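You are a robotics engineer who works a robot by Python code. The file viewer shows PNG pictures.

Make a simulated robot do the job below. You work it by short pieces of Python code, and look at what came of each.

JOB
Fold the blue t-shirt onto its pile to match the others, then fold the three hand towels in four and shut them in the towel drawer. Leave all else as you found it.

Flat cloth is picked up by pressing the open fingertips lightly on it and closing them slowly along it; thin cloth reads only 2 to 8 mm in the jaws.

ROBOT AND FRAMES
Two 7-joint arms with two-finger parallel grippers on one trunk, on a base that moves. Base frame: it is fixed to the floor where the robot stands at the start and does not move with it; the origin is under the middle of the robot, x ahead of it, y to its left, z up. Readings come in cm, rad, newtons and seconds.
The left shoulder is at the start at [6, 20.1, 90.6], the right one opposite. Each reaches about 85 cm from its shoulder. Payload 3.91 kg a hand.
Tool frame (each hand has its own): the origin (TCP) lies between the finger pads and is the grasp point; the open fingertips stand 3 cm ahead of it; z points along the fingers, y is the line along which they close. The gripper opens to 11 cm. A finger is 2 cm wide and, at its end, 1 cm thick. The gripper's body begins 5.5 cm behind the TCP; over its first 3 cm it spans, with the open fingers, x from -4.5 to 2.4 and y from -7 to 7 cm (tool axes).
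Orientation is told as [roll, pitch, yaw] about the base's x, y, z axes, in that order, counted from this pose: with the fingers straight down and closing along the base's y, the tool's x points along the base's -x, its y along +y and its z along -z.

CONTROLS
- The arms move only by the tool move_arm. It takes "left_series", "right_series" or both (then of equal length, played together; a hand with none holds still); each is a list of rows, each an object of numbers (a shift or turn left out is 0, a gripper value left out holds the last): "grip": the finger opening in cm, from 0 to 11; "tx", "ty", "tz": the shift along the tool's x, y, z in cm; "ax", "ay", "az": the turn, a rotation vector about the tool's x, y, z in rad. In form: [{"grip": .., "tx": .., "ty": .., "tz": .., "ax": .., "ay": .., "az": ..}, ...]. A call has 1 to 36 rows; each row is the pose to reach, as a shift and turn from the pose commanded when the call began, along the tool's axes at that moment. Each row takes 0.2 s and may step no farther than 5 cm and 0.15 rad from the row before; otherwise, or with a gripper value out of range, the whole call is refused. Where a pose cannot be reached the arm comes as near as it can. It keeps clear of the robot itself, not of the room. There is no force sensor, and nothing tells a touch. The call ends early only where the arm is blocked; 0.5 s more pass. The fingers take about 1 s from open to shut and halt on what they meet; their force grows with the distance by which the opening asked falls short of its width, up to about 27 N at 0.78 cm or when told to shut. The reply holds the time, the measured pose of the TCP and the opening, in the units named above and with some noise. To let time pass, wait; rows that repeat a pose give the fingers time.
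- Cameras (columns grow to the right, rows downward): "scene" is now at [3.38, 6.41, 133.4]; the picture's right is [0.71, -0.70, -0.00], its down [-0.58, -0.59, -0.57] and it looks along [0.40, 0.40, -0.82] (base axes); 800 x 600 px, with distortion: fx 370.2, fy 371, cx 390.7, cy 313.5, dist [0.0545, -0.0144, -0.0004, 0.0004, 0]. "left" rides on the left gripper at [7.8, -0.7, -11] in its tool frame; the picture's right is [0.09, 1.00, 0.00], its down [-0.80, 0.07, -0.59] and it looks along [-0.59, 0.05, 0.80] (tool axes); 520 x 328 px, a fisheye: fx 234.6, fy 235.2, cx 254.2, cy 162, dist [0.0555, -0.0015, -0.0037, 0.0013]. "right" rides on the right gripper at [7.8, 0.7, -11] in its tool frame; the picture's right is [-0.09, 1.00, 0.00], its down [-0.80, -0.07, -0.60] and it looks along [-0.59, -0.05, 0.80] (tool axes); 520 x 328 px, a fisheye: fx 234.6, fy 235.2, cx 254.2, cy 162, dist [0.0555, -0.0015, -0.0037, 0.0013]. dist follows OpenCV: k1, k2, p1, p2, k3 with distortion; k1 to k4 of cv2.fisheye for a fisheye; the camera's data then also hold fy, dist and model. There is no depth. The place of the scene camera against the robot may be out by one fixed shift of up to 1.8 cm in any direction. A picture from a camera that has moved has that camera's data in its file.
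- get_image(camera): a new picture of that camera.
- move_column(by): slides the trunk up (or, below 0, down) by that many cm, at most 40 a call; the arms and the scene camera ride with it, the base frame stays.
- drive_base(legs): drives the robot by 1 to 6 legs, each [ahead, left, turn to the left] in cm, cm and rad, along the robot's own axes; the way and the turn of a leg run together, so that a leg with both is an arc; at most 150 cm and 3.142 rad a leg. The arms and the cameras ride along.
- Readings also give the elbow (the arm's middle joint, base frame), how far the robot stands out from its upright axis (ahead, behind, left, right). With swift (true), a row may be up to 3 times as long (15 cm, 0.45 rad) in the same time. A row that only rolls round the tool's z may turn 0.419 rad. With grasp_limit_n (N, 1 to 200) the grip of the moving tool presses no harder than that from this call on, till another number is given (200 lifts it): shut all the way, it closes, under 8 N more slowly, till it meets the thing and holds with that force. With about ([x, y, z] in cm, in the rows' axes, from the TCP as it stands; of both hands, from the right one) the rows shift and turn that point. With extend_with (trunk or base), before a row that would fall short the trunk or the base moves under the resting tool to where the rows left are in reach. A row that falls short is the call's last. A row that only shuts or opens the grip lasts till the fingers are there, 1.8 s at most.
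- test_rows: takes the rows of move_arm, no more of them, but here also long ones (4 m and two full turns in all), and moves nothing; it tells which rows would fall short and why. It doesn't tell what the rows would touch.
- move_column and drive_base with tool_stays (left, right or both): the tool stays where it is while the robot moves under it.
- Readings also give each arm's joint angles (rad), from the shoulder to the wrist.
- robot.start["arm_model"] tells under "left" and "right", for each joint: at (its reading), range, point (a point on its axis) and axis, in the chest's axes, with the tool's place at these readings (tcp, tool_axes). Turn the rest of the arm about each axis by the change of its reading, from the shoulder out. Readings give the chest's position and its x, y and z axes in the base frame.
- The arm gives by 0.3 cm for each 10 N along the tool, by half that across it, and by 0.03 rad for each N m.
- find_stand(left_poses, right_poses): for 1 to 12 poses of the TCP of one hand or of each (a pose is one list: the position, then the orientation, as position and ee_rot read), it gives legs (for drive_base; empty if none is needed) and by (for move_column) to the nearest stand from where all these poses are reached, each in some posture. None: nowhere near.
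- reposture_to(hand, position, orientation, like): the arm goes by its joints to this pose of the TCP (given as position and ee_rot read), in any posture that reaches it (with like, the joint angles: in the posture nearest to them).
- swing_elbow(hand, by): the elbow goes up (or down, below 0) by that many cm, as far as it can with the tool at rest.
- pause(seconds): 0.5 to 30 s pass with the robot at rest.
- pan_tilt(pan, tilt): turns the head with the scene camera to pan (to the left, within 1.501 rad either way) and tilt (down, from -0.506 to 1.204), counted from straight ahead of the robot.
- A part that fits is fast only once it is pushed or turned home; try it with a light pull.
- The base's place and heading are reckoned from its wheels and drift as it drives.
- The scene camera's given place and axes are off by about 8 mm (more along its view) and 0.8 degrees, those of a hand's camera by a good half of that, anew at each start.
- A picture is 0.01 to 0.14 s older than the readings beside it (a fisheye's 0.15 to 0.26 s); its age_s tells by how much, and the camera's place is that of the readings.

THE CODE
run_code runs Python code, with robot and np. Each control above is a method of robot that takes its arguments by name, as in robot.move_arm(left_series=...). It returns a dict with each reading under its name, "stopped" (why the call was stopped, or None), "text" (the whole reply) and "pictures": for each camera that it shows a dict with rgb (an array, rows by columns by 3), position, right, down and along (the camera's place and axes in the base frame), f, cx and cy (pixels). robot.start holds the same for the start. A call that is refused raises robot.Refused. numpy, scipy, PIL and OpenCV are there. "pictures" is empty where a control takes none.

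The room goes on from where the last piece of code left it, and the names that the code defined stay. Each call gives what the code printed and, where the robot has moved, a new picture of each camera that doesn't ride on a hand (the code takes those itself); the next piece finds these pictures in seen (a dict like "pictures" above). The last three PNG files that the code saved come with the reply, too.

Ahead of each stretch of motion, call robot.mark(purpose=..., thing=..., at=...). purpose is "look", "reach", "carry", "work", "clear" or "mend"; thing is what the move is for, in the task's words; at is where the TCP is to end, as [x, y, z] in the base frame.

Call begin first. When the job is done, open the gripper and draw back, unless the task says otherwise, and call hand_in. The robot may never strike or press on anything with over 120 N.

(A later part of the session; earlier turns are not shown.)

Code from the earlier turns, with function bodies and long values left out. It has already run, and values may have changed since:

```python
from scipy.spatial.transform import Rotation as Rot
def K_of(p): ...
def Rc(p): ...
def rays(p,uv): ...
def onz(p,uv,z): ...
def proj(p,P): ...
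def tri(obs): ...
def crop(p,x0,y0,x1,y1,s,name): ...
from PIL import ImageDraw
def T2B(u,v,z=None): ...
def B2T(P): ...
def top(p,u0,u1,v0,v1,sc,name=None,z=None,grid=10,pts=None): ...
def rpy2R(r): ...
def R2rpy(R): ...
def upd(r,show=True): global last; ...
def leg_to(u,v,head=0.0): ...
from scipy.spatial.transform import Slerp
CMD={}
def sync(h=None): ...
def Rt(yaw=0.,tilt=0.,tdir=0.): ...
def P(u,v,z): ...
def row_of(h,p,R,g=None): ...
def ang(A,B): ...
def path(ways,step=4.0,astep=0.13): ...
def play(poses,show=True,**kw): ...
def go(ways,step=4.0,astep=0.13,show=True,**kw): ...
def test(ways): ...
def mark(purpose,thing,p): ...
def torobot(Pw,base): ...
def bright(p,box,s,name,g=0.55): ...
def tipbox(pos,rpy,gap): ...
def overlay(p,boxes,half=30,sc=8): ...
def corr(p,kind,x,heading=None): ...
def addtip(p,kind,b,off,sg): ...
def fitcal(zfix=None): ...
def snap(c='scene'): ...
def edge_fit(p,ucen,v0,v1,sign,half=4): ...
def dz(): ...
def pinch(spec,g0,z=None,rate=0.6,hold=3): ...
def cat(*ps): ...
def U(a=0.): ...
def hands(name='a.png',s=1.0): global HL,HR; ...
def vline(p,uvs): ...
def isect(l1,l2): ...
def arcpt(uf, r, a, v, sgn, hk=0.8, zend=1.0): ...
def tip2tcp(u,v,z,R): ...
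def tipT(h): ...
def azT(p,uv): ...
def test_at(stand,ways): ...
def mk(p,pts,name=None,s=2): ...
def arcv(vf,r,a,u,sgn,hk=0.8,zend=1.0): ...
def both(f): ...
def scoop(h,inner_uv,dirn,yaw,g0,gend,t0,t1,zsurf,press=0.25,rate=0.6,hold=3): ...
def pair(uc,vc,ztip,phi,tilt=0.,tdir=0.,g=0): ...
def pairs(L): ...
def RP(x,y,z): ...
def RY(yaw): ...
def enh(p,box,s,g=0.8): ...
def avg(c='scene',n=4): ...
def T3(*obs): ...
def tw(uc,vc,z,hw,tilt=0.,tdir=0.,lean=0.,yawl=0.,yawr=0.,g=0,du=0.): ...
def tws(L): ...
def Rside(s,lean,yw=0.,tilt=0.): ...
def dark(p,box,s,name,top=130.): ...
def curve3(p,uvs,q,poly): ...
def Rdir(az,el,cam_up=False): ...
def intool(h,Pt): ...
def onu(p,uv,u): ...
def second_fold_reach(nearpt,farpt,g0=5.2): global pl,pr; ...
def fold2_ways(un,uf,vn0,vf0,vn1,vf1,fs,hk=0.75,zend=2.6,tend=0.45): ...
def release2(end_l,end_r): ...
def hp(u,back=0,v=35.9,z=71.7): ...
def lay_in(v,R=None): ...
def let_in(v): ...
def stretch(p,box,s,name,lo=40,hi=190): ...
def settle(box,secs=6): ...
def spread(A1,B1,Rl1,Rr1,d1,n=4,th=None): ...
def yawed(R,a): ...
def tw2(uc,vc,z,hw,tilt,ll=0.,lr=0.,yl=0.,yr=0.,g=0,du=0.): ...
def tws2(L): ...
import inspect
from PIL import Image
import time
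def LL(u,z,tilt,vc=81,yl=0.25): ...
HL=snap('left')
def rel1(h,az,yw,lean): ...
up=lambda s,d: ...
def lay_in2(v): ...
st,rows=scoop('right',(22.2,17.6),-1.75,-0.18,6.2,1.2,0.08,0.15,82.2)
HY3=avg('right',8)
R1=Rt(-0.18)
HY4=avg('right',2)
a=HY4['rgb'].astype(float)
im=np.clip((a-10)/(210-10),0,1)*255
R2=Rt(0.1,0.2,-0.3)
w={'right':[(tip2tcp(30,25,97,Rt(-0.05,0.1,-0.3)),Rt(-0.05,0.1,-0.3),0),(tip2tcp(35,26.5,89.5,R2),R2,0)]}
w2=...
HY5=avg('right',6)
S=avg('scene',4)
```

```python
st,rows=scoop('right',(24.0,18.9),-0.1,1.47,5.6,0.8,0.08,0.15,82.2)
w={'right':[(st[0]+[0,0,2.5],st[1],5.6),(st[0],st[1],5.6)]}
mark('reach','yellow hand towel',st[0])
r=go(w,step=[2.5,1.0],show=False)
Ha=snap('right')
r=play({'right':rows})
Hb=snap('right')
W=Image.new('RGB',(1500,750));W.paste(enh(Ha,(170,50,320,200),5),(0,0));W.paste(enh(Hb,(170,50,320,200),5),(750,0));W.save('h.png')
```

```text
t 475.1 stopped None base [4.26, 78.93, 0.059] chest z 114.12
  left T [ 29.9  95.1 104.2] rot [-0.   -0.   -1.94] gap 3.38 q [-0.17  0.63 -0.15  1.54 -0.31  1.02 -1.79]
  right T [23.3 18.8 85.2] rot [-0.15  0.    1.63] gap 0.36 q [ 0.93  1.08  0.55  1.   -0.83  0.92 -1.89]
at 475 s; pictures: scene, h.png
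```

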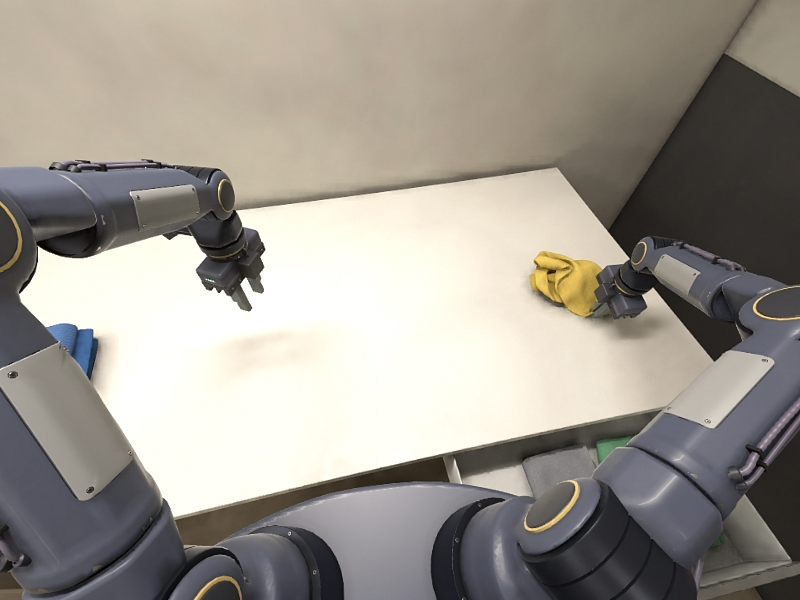

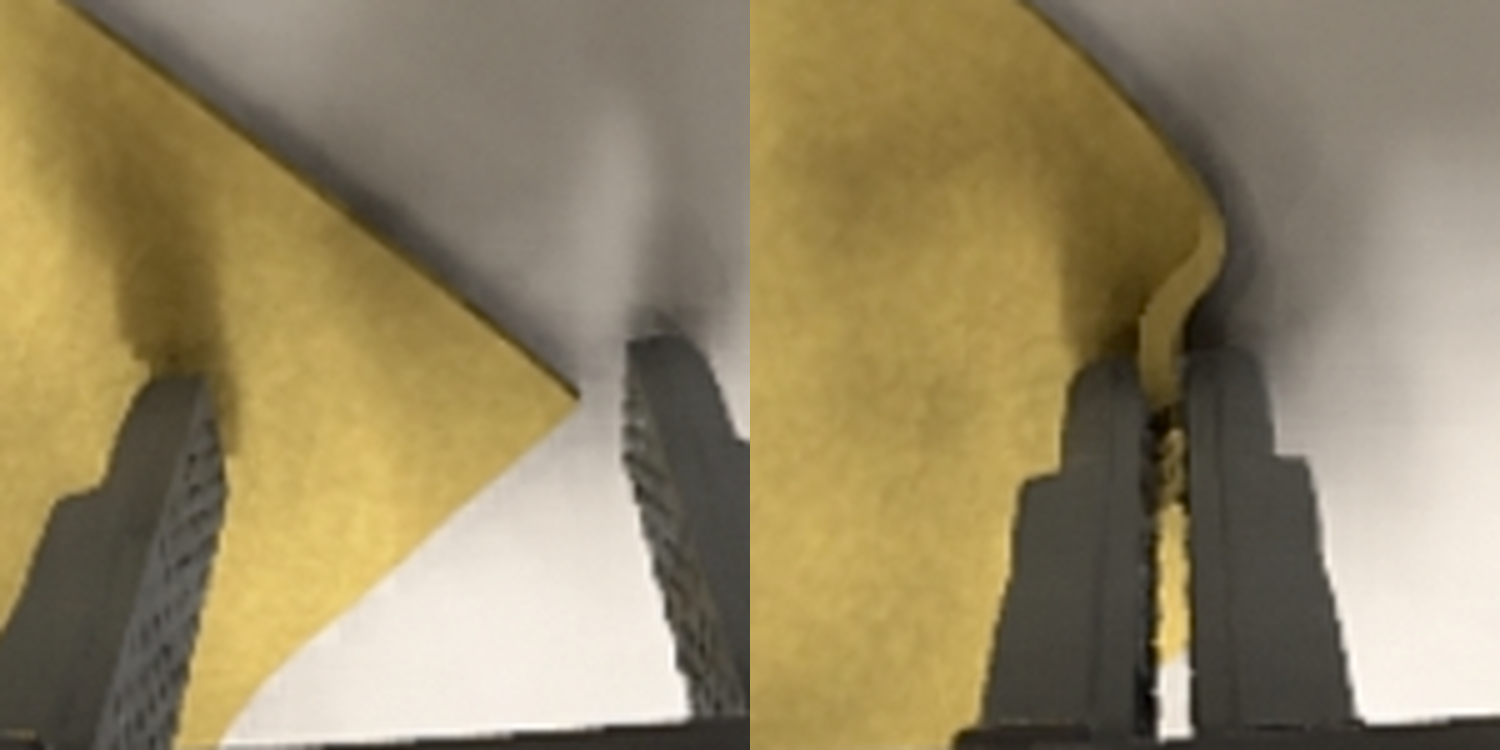

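```python
Rh=Rt(1.47,0.25,0)
w={'right':[(tip2tcp(25,20,92,Rt(1.47)),Rt(1.47),0),(tip2tcp(27,28,115,Rt(1.47,0.1,0)),Rt(1.47,0.1,0),0),(tip2tcp(26,46,133,Rh),Rh,0),(tip2tcp(25,62,138,Rh),Rh,0),(tip2tcp(25,68,139,Rh),Rh,0)]}
print(test(w))
mark('carry','yellow hand towel',w['right'][-1][0])
r=go(w,step=[2.5,4,4,2.7,1.3])
time.sleep(2.0)
S=snap('scene');enh(S,(280,80,560,420),3.5,0.9).save('z.png');hands('h.png')
```

```text
every row is in reach
t 481.9 stopped None base [4.26, 78.93, 0.059] chest z 114.14
  left T [ 29.9  95.1 104.1] rot [-0.   -0.   -1.94] gap 3.38 q [-0.17  0.63 -0.15  1.54 -0.31  1.02 -1.79]
  right T [ 24.1  68.1 142.1] rot [-0.25 -0.02  1.64] gap 0.35 q [-0.44  0.62  0.6   0.58 -0.82  2.01 -1.02]
at 485 s; pictures: scene, z.png, h.png
```

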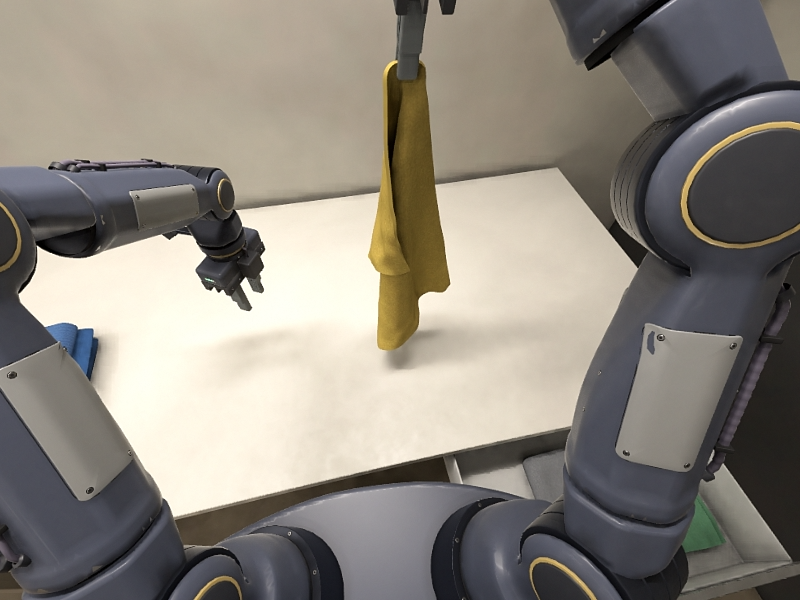

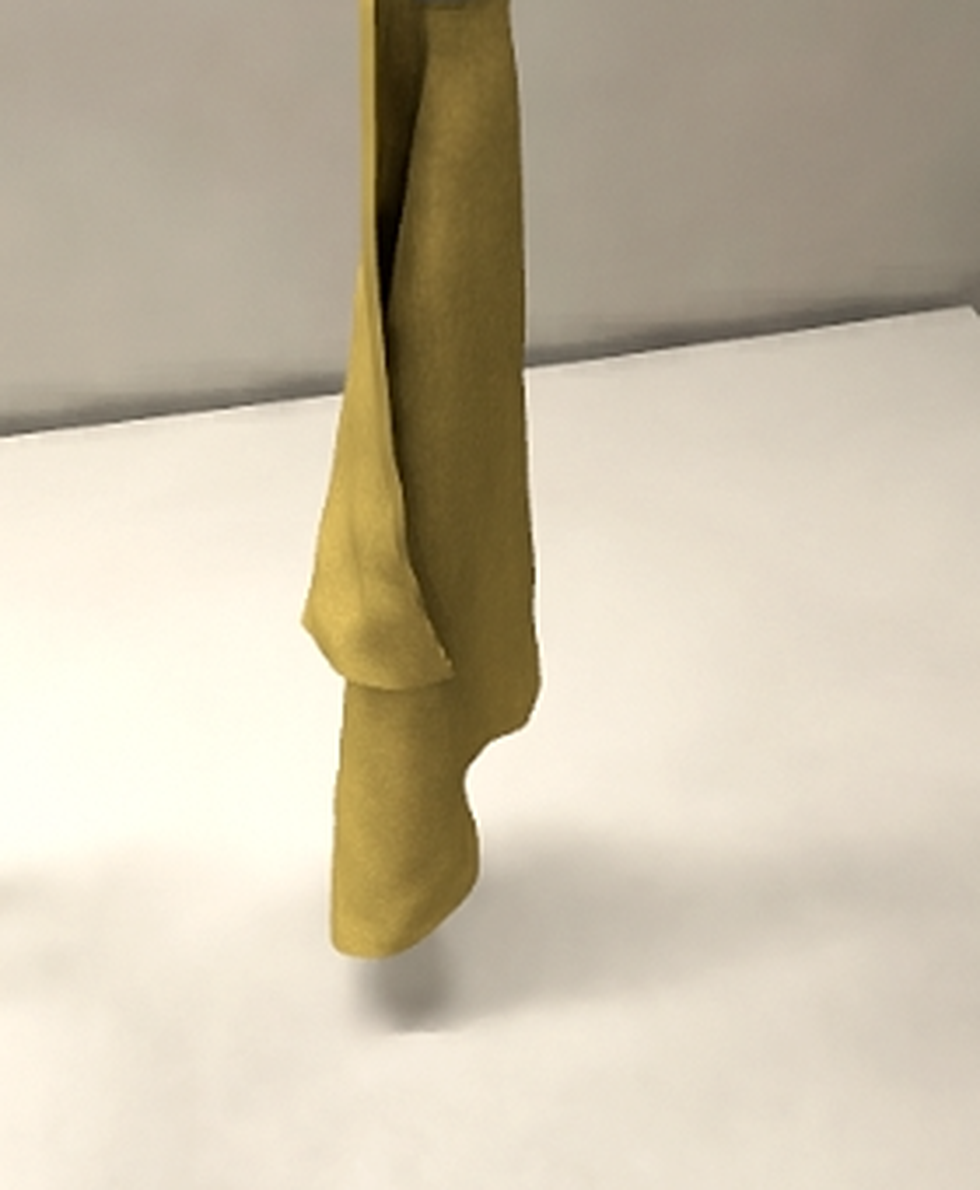

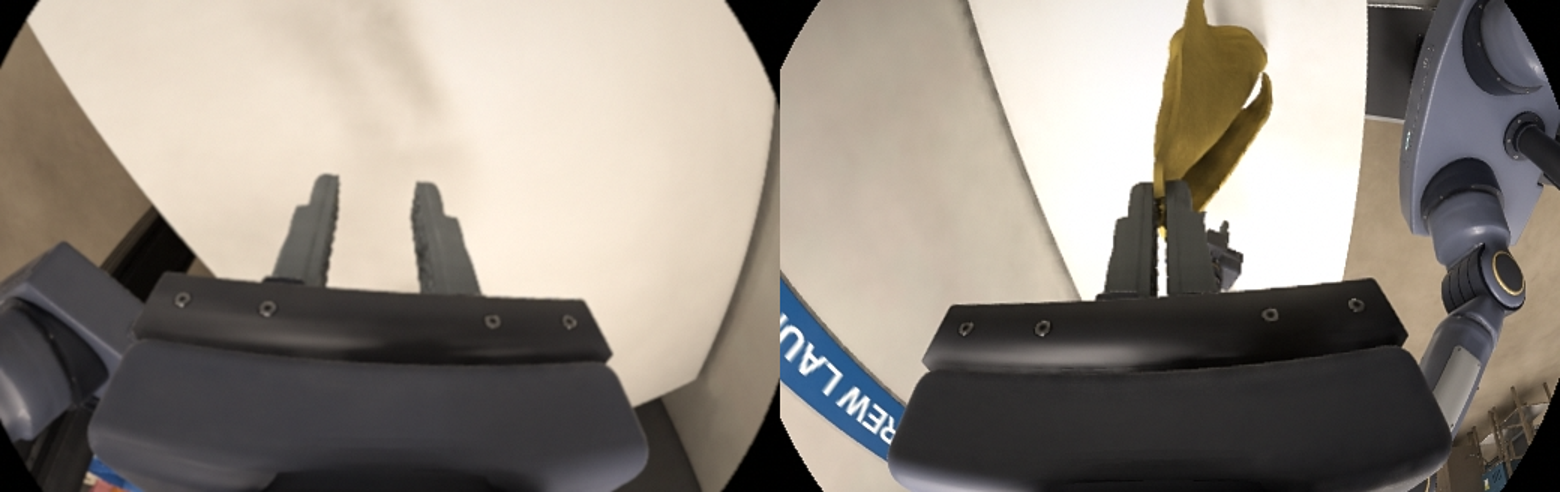

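```python
S=snap('scene');HR=snap('right')
W=Image.new('RGB',(1500,900));W.paste(enh(S,(355,170,465,320),6,0.8),(0,0));W.paste(enh(HR,(235,0,345,130),7,0.8),(700,0));W.save('z.png')
for yw in(-0.5,-0.85):
  for pos,tl in(((20,70,135),0.0),((20,70,135),0.12),((17,70,135),0.0),((23,70,135),0.2)):
    R1=Rt((1.47+yw)/2,0.2,0);R2=Rt(yw,tl,0)
    print(yw,pos,tl,test({'right':[(tip2tcp(23,69,137,R1),R1,0),(tip2tcp(*pos,R2),R2,0)]})[:100])
```

```text
-0.5 (20, 70, 135) 0.0 every row is in reach
-0.5 (20, 70, 135) 0.12 every row is in reach
-0.5 (17, 70, 135) 0.0 every row is in reach
-0.5 (23, 70, 135) 0.2 every row is in reach
-0.85 (20, 70, 135) 0.0 every row is in reach
-0.85 (20, 70, 135) 0.12 every row is in reach
-0.85 (17, 70, 135) 0.0 every row is in reach
-0.85 (23, 70, 135) 0.2 every row is in reach
at 489 s; pictures: scene, z.png
```

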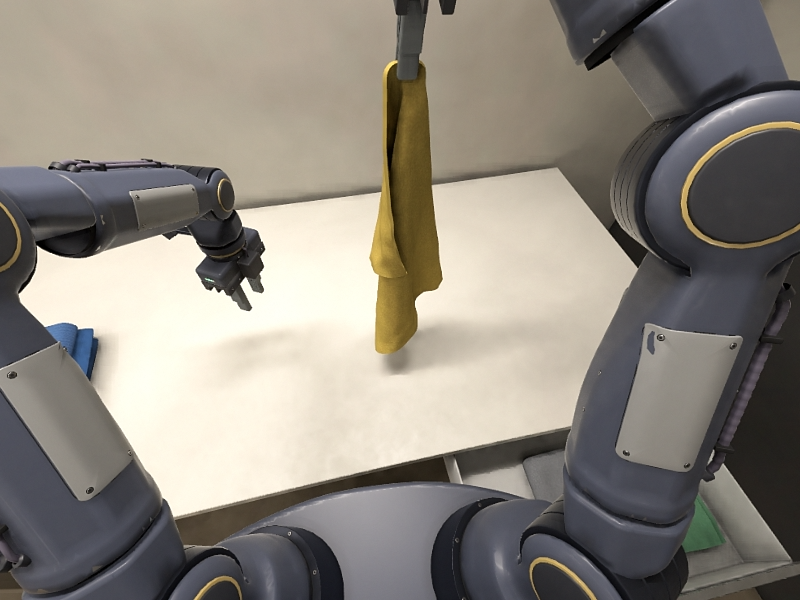

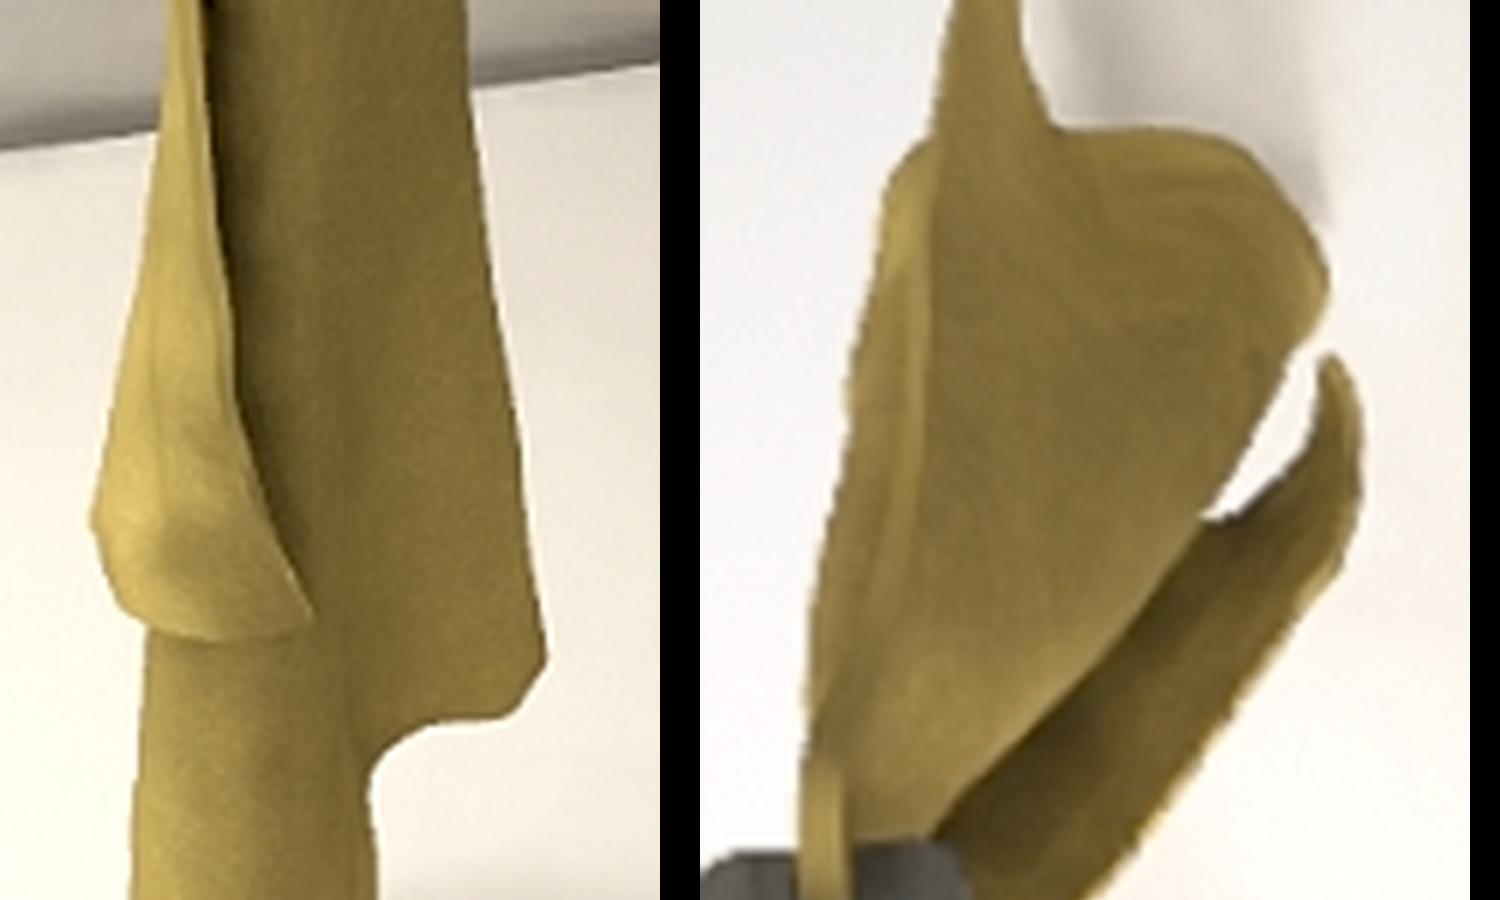

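```python
Bc=T3((S,(407.2,272)),(HR,(325.3,50.3)))
print(T3((S,(355+215/6,170+640/6)),(HR,(235+(1360-700)/7,490/7))))
for az in(-0.7,-1.0,-1.3,-1.57):
  for c in((24,75,111),(30,73,111)):
    R=Rdir(az,0.15);d=R[:,2];pc=P(*c)
    w={'left':[(P(24,98,110),Rot.from_matrix(R).as_matrix() if False else Slerp([0,1],Rot.from_matrix([CMD['left'][1],R]))(0.5).as_matrix(),3.4),(pc-12*d,R,3.4),(pc,R,3.4)]}
    print(az,c,test(w)[:150])
```

```text
[ 19.6  68.2 113.6] [0.17, 0.17]
[ 19.   71.2 114. ] [0.42, 0.42]
[ 19.03456603  71.1640424  114.04      ]
-0.7 (24, 75, 111) every row is in reach
-0.7 (30, 73, 111) every row is in reach
-1.0 (24, 75, 111) every row is in reach
-1.0 (30, 73, 111) every row is in reach
-1.3 (24, 75, 111) every row is in reach
-1.3 (30, 73, 111) every row is in reach
-1.57 (24, 75, 111) every row is in reach
-1.57 (30, 73, 111) every row is in reach
at 492 s; pictures: scene
```

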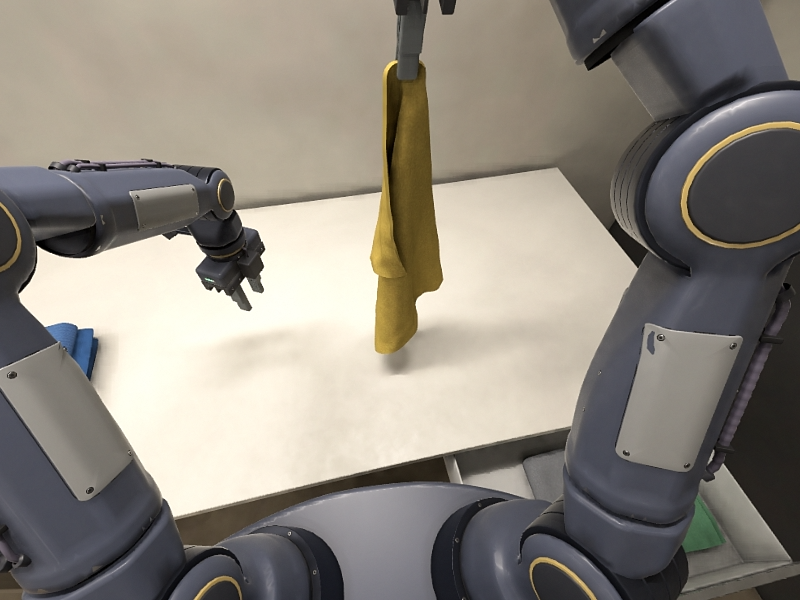

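```python
Rl=Rdir(-0.95,0.15);d=Rl[:,2];pc=P(27,70.1,110.6)
Rm=Slerp([0,1],Rot.from_matrix([CMD['left'][1],Rl]))
yws=[0.6,-0.3,-1.05,-1.24];fs=[0.32,0.65,0.93,1.0]
wr=[];wl=[];p0=CMD['left'][0]
for yw,f in zip(yws,fs):
    R=Rt(yw,0.25-0.17*f,0);wr.append((tip2tcp(25-3*f,68,139-3*f,R),R,0))
    wl.append((p0+(pc-17*d-p0)*f,Rm(f).as_matrix(),3.4))
w={'left':wl,'right':wr};print(test(w))
mark('reach','yellow hand towel',pc)
r=go(w,step=2.5,astep=0.13)
upd(robot.pause(seconds=6),False)
def look2(name='z.png',box=(300,120,480,400)):
    global S,HL,HR
    S=snap('scene');HL=snap('left');HR=snap('right')
    W=Image.new('RGB',(1560,900));W.paste(enh(S,box,3.2,0.8),(0,0));W.paste(enh(HL,(150,0,370,200),4.5,0.8),(580,0));W.save(name)
look2();enh(HR,(150,0,400,200),4,0.8).save('h.png')
```

```text
every row is in reach
t 498.5 stopped None base [4.26, 78.93, 0.059] chest z 114.15
  left T [ 17.3  83.5 107.8] rot [ 3.14 -1.42  2.36] gap 3.38 q [ 1.46  1.91  1.35  2.42  0.67 -0.26 -2.87]
  right T [ 21.6  68.  139.1] rot [ 0.08 -0.03 -1.08] gap 0.35 q [-0.56  0.55  0.16  0.71 -0.44  2.    1.66]
at 505 s; pictures: scene, z.png, h.png
```

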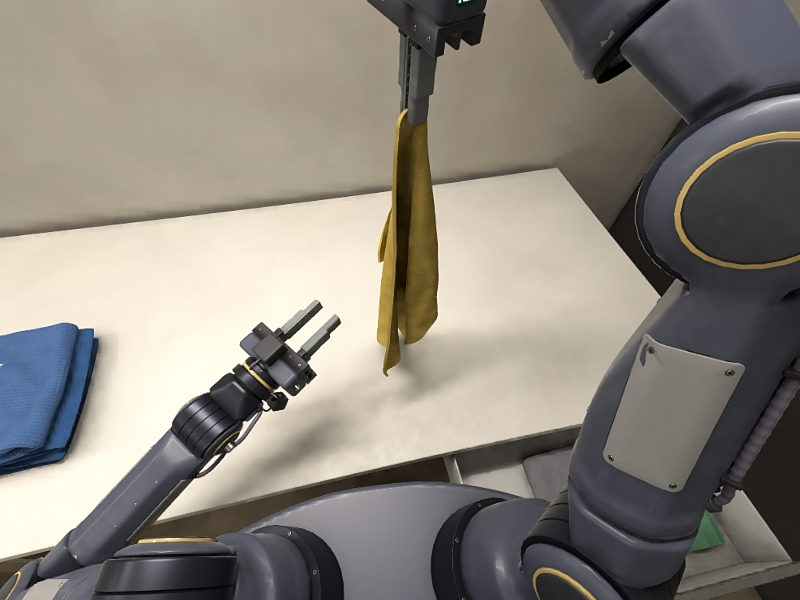

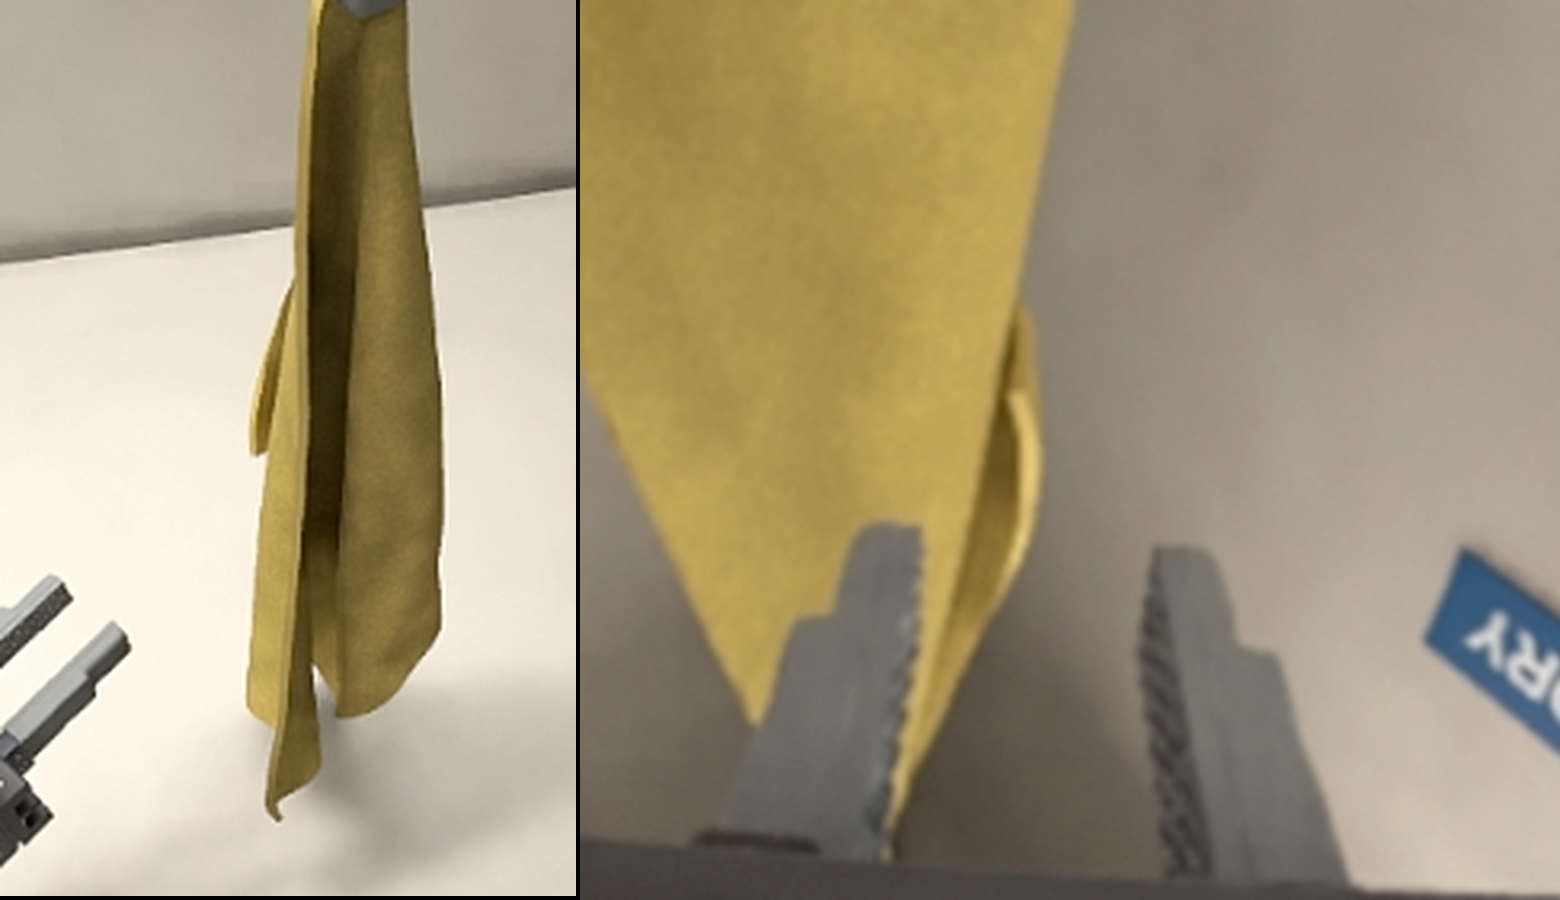

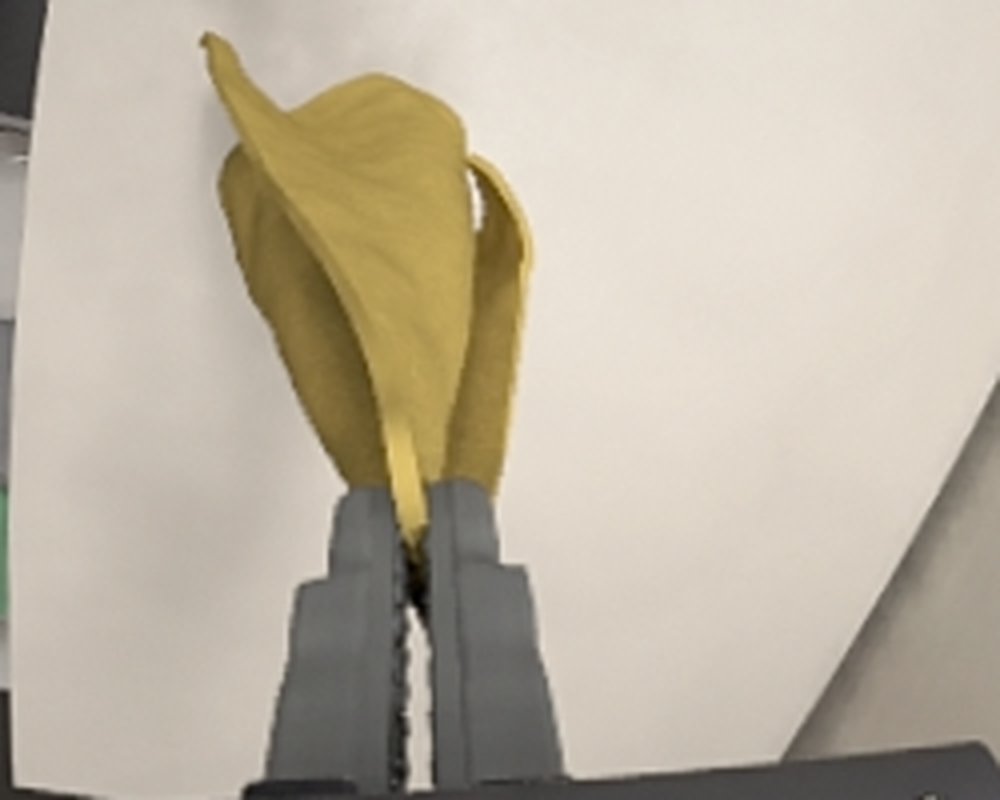

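```python
a0=snap('left');time.sleep(0.4);a1=snap('left');time.sleep(0.4);HL=snap('left');HR=snap('right');S=snap('scene')
def yel(p):
    q=p['rgb'].astype(int);return (q[...,0]-q[...,2]>55)
print([np.nonzero(yel(p)[100])[0].max() for p in(a0,a1,HL)],[np.nonzero(yel(p)[30])[0].max() for p in(a0,a1,HL)])
W=Image.new('RGB',(1560,1000));W.paste(enh(S,(368,195,408,285),11,0.8),(0,0));W.paste(enh(HL,(215,50,265,150),10,0.8),(450,0));W.paste(enh(HR,(245,20,305,120),10,0.8),(960,0));W.save('z.png')
```

```text
[np.int64(252), np.int64(252), np.int64(252)] [np.int64(253), np.int64(253), np.int64(253)]
at 505 s; pictures: z.png
```

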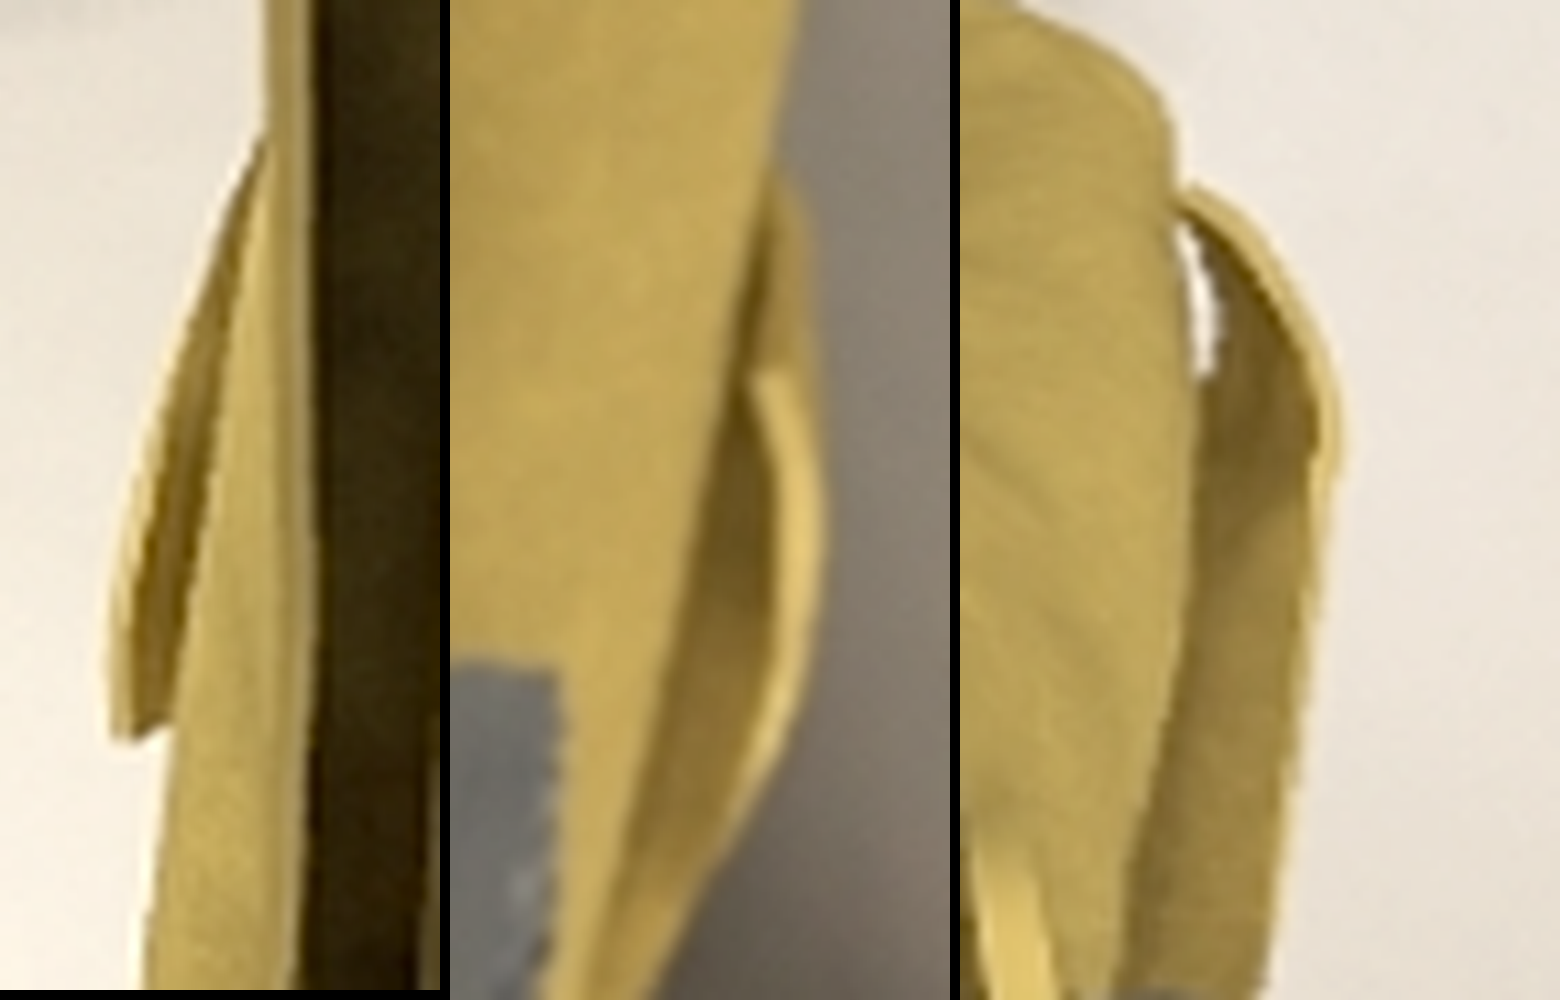

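```python
Bc=T3((S,(379.1,262.1)),(HL,(247,87.2)),(HR,(267.8,39.2)))
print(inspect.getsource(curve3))
# short edge: left-camera points against right-camera polyline
eL=[(247,87.2),(249,92),(250.3,98),(250.6,104),(249.8,112),(248,121),(245.5,128)]
eR=np.array([(267.8,39.2),(272,42),(276,47.5),(279.5,53),(281.8,60),(282,66),(281,75),(279.5,88),(278,100)])
tt=np.linspace(0,len(eR)-1,200);eRi=np.c_[np.interp(tt,range(len(eR)),eR[:,0]),np.interp(tt,range(len(eR)),eR[:,1])]
def best(p1,uv,p2,poly):
    d=rays(p1,np.array([uv]))[0];o=np.array(p1['position']);ts=np.linspace(10,60,1000);X=o+ts[:,None]*d/np.linalg.norm(d)
    q=proj(p2,X);D=np.linalg.norm(q[:,None]-poly[None],axis=2).min(1);i=D.argmin();return B2T(X[i]).round(1),round(D[i],1)
for q in eL:print(best(HL,q,HR,eRi))
import matplotlib;matplotlib.use('Agg')
```

```text
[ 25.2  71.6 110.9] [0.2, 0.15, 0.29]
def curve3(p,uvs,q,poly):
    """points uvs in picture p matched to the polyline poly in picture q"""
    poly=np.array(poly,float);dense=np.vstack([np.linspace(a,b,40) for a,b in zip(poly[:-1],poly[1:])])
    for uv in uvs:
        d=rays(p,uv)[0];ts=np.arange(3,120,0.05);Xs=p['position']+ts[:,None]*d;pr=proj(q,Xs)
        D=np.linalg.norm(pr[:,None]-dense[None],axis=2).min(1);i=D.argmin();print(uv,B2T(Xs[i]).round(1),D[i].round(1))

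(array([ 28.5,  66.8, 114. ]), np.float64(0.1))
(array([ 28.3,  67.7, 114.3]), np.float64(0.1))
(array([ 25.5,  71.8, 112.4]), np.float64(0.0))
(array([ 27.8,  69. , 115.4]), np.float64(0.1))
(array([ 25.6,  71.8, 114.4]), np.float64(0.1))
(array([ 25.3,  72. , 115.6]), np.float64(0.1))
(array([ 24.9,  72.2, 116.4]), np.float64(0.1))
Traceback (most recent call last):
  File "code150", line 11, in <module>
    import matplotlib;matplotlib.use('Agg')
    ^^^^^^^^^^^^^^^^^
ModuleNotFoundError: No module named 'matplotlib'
at 505 s; pictures: none, as the robot has not moved
```

```python
def hull(zc,name=None,u0=14,u1=34,v0=58,v1=80,sc=30):
    ims=[top(p,u0,u1,v0,v1,sc,None,zc) for p in(S,HL,HR)]
    m=[(i[...,0].astype(int)-i[...,2]>35) for i in ims]
    out=np.stack(m,2).astype(np.uint8)*255
    im=Image.fromarray(out);d=ImageDraw.Draw(im)
    for u in range(u0,u1+1,2):y=(u1-u)*sc;d.line([(0,y),(im.width,y)],fill=(90,90,90));d.text((2,y-11),f'u{u}',fill=(160,160,160))
    for v in range(v0,v1+1,2):x=(v1-v)*sc;d.line([(x,0),(x,im.height)],fill=(90,90,90));d.text((x+2,2),f'v{v}',fill=(160,160,160))
    return im,ims
im,ims=hull(112.3)
W=Image.new('RGB',(1320,1200));W.paste(im,(0,0))
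for k,i in enumerate(ims):W.paste(Image.fromarray(i),[(660,0),(0,600),(660,600)][k])
W.save('z.png')
```

```text
at 505 s; pictures: z.png
```

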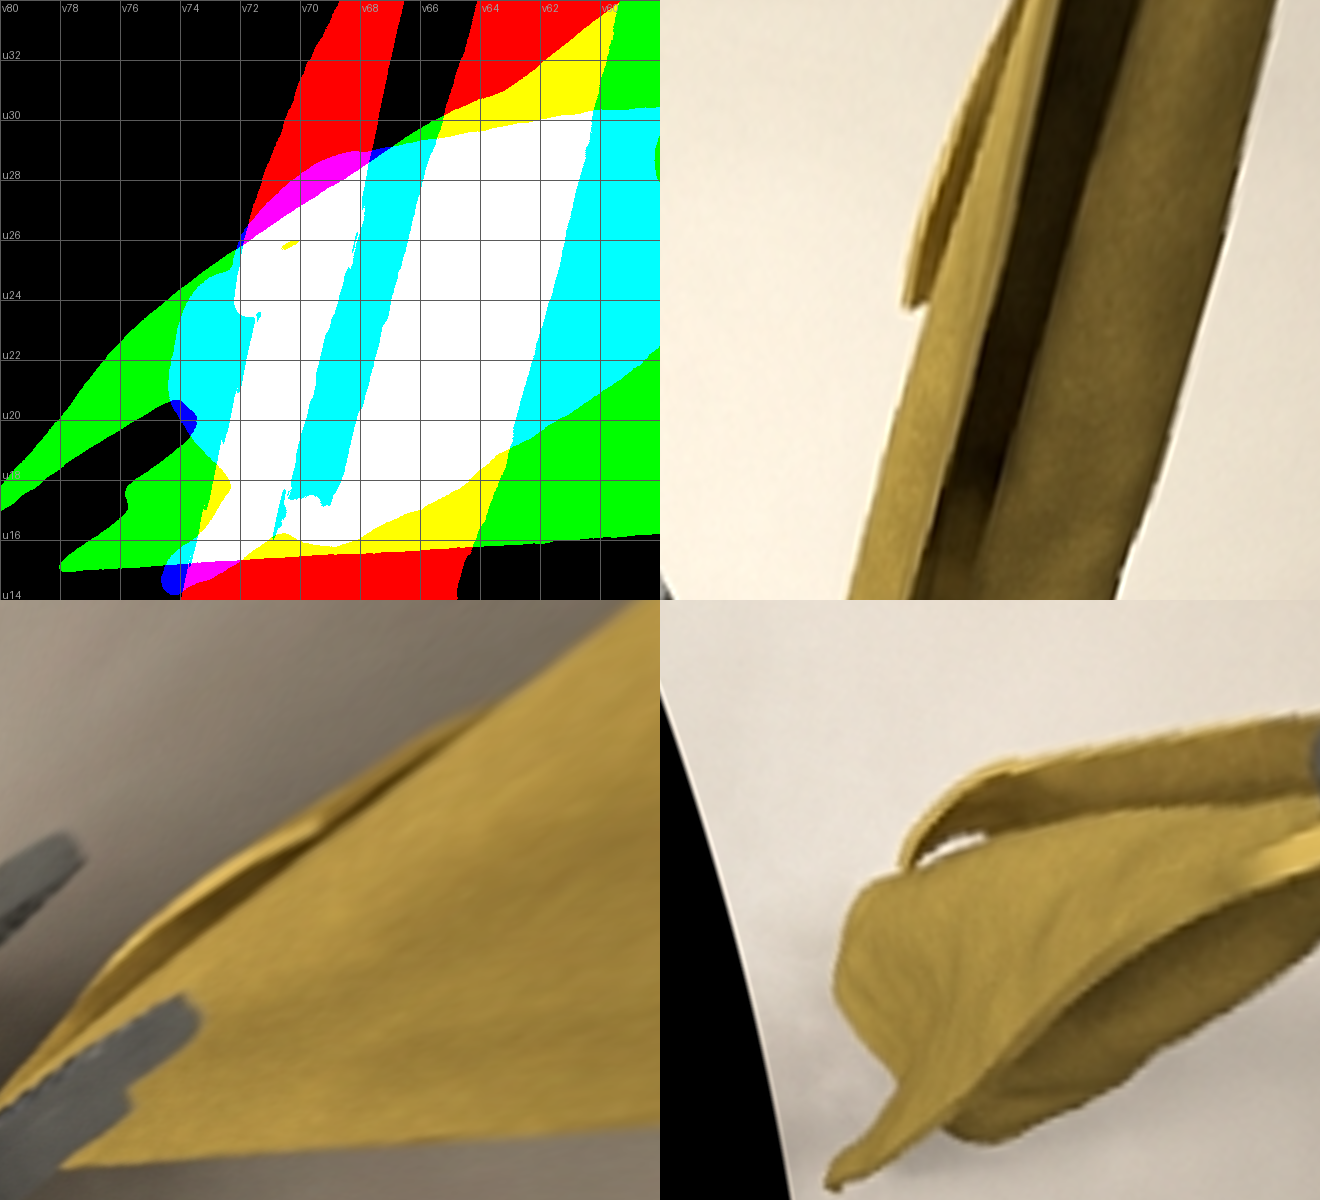

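```python
az=-0.92;Rl=Rdir(az,0.08);d=Rl[:,2];n=U(az+np.pi/2);E=P(25.55,71.8,113.0)
def lp(s,lat,g):return (E+lat*n+(s-3)*d,Rl,g)
w={'left':[lp(-3.5,1.05,3.2)]}
print(test({'left':[lp(-3.5,1.05,3.2),lp(3.2,1.05,3.2)]}))
mark('reach','yellow hand towel',lp(3.2,0,0)[0])
r=go(w,step=2.0)
def lview(name='z.png',pts=()):
    global HL,S,HR
    HL=avg('left',2);S=snap('scene');HR=snap('right')
    im=enh(HL,(200,60,310,190),7,0.8);dd=ImageDraw.Draw(im)
    for q in pts:
        x,y=(proj(HL,np.array([q]))[0]+0.5-[200,60])*7;dd.ellipse([x-3,y-3,x+3,y+3],outline=(255,0,0))
    W=Image.new('RGB',(1560,910));W.paste(im,(0,0));W.paste(enh(S,(330,210,410,300),5,0.8),(780,0));W.paste(enh(HR,(230,0,340,90),5,0.8),(780,455));W.save(name)
lview(pts=[E+(1.05-1.6)*n+s*d for s in(-3.5,-2,0,1.5,3.2)]+[E])
```

```text
every row is in reach
t 506.3 stopped None base [4.26, 78.93, 0.059] chest z 114.13
  left T [ 22.5  77.4 112.3] rot [-3.13 -1.48  2.38] gap 3.19 q [ 1.03  1.84  1.53  2.31  0.36 -0.56 -2.4 ]
  right T [ 21.6  67.9 139. ] rot [ 0.08 -0.03 -1.08] gap 0.35 q [-0.56  0.55  0.16  0.71 -0.44  2.01  1.65]
at 507 s; pictures: scene, z.png
```

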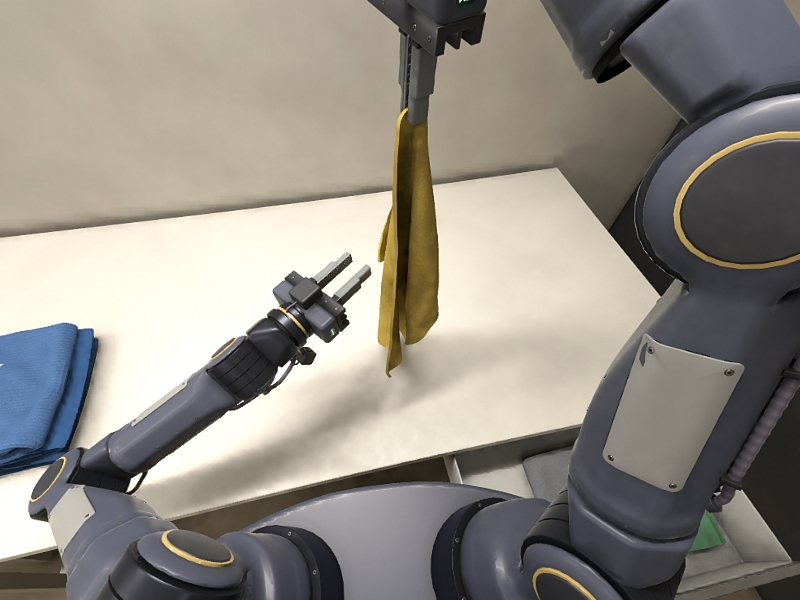

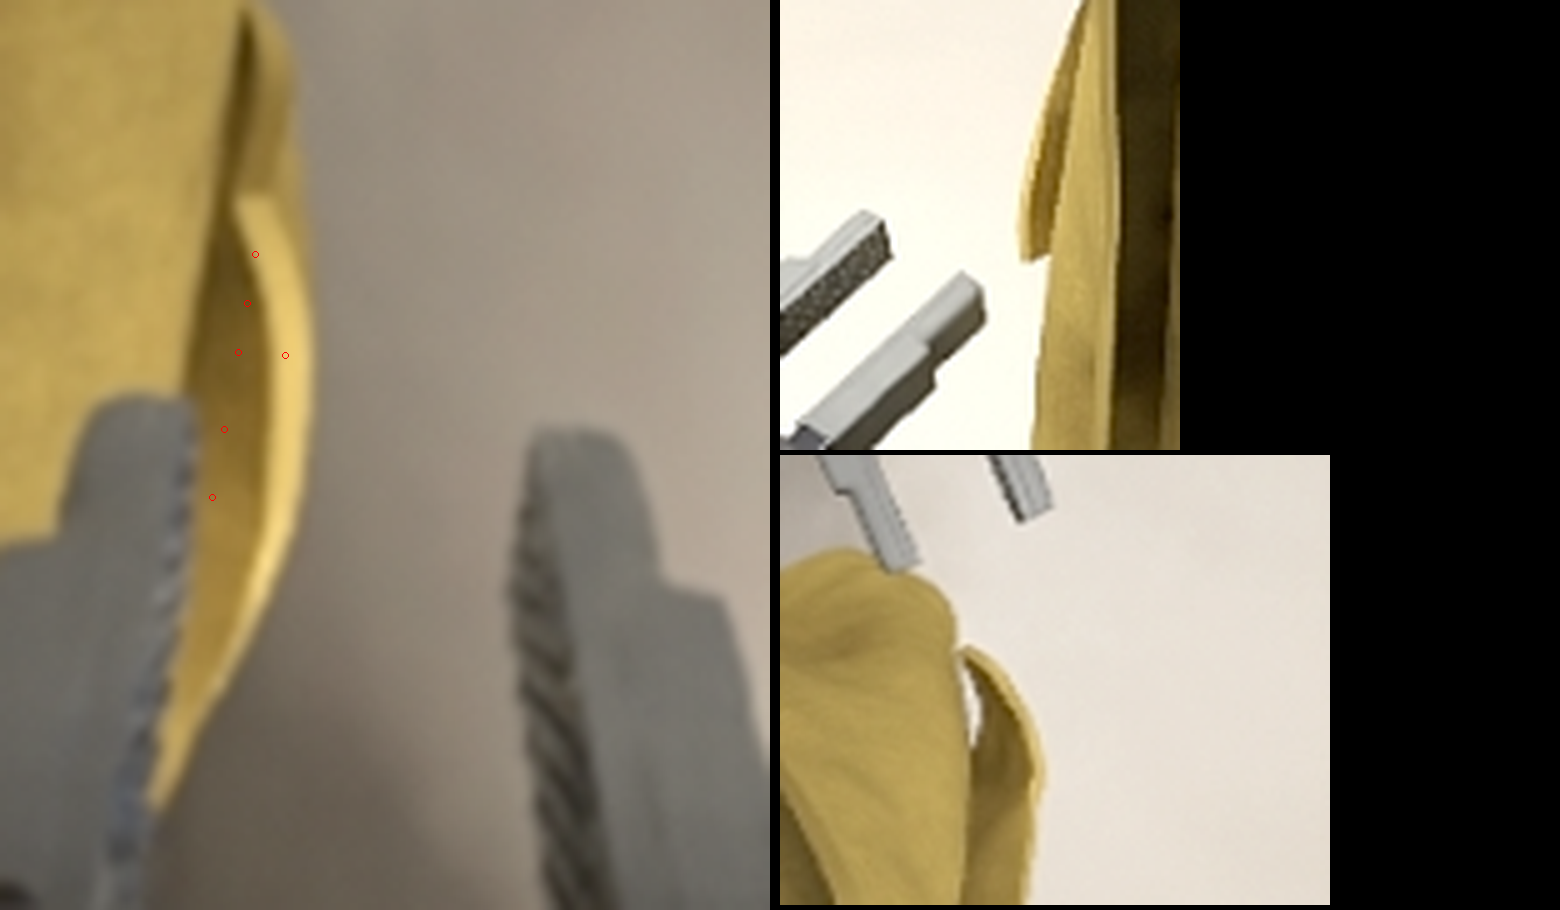

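```python
w={'left':[lp(-1.5,1.12,3.2),lp(0.8,1.12,3.2),lp(3.2,1.4,3.2)]}
r=go(w,step=[1.2,1.2,1.2])
lview()
```

```text
t 508.4 stopped None base [4.26, 78.93, 0.059] chest z 114.05
  left T [ 26.7  72.3 113. ] rot [ 3.09 -1.49  2.43] gap 3.19 q [ 0.81  1.82  1.54  2.12  0.28 -0.57 -2.31]
  right T [ 21.6  67.9 139. ] rot [ 0.08 -0.03 -1.08] gap 0.35 q [-0.56  0.56  0.16  0.7  -0.44  2.01  1.65]
at 509 s; pictures: scene, z.png
```

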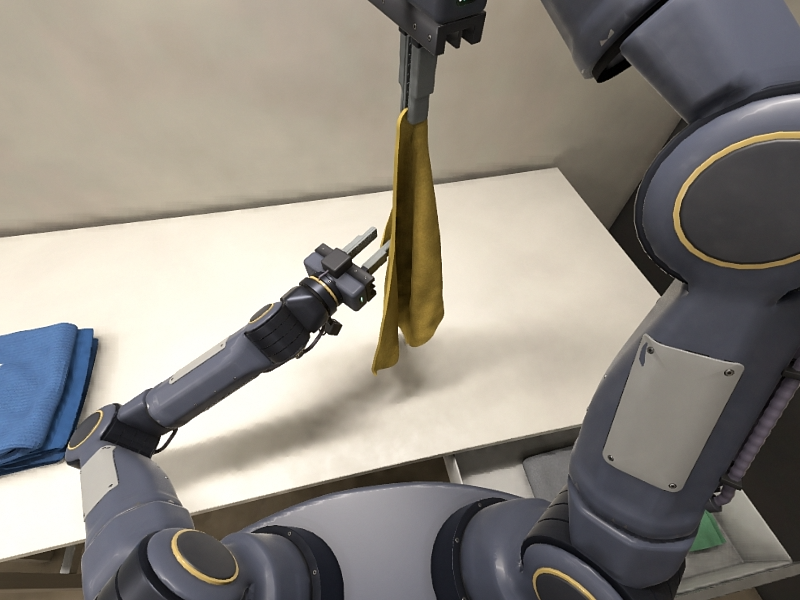

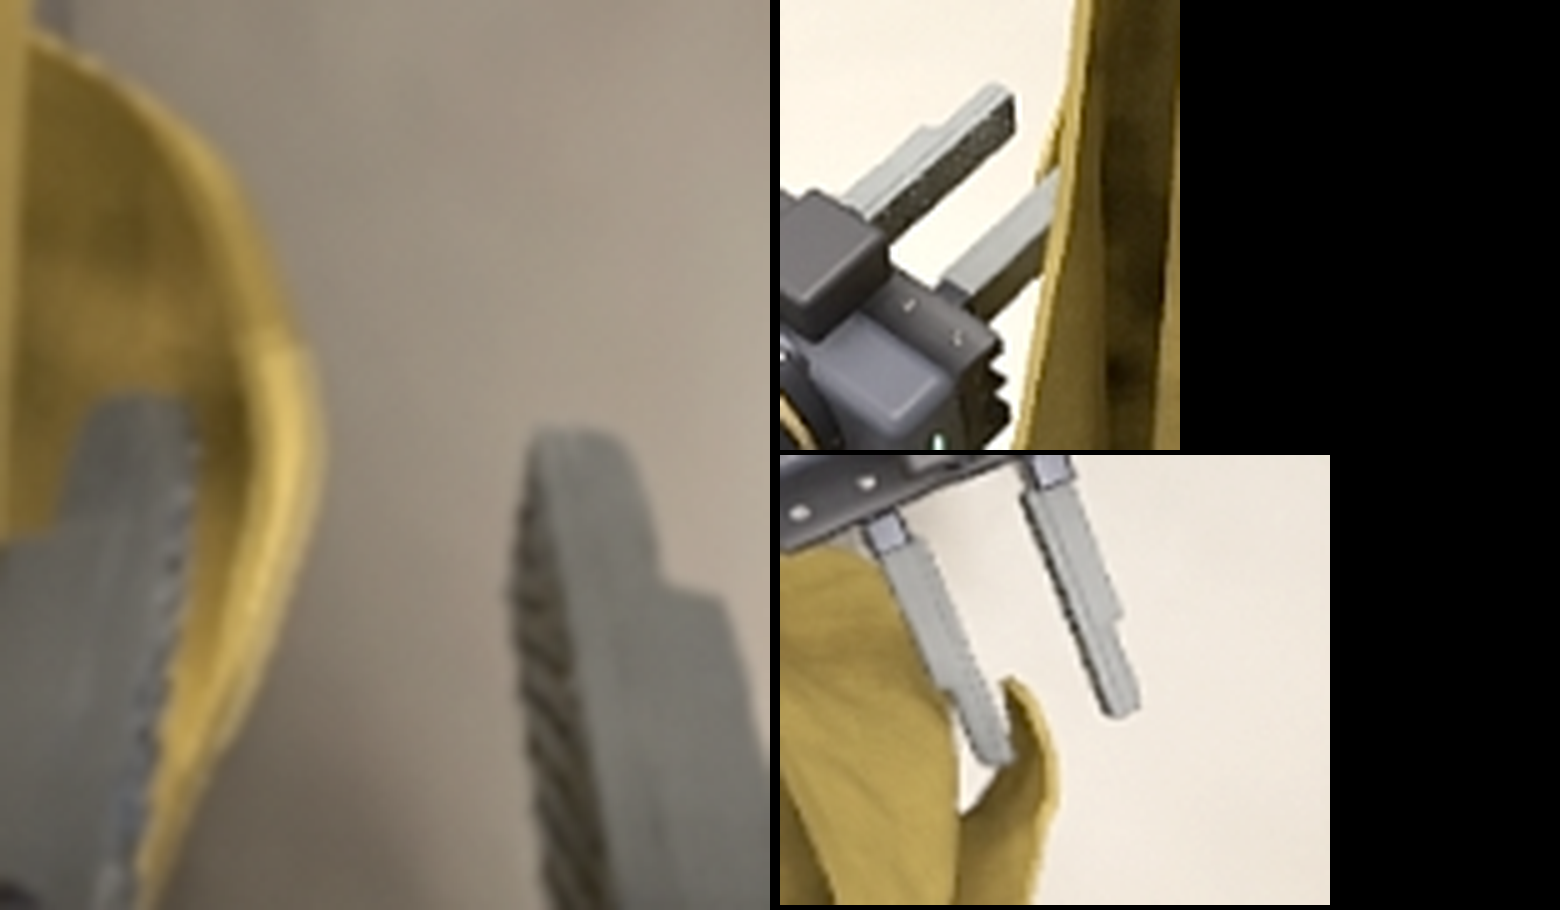

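```python
lview()
W=Image.new('RGB',(1560,1000));W.paste(enh(HL,(205,70,285,180),9,0.8),(0,0));W.paste(enh(HR,(250,20,310,85),14,0.8),(720,0));W.save('z.png')
```

```text
at 512 s; pictures: z.png
```

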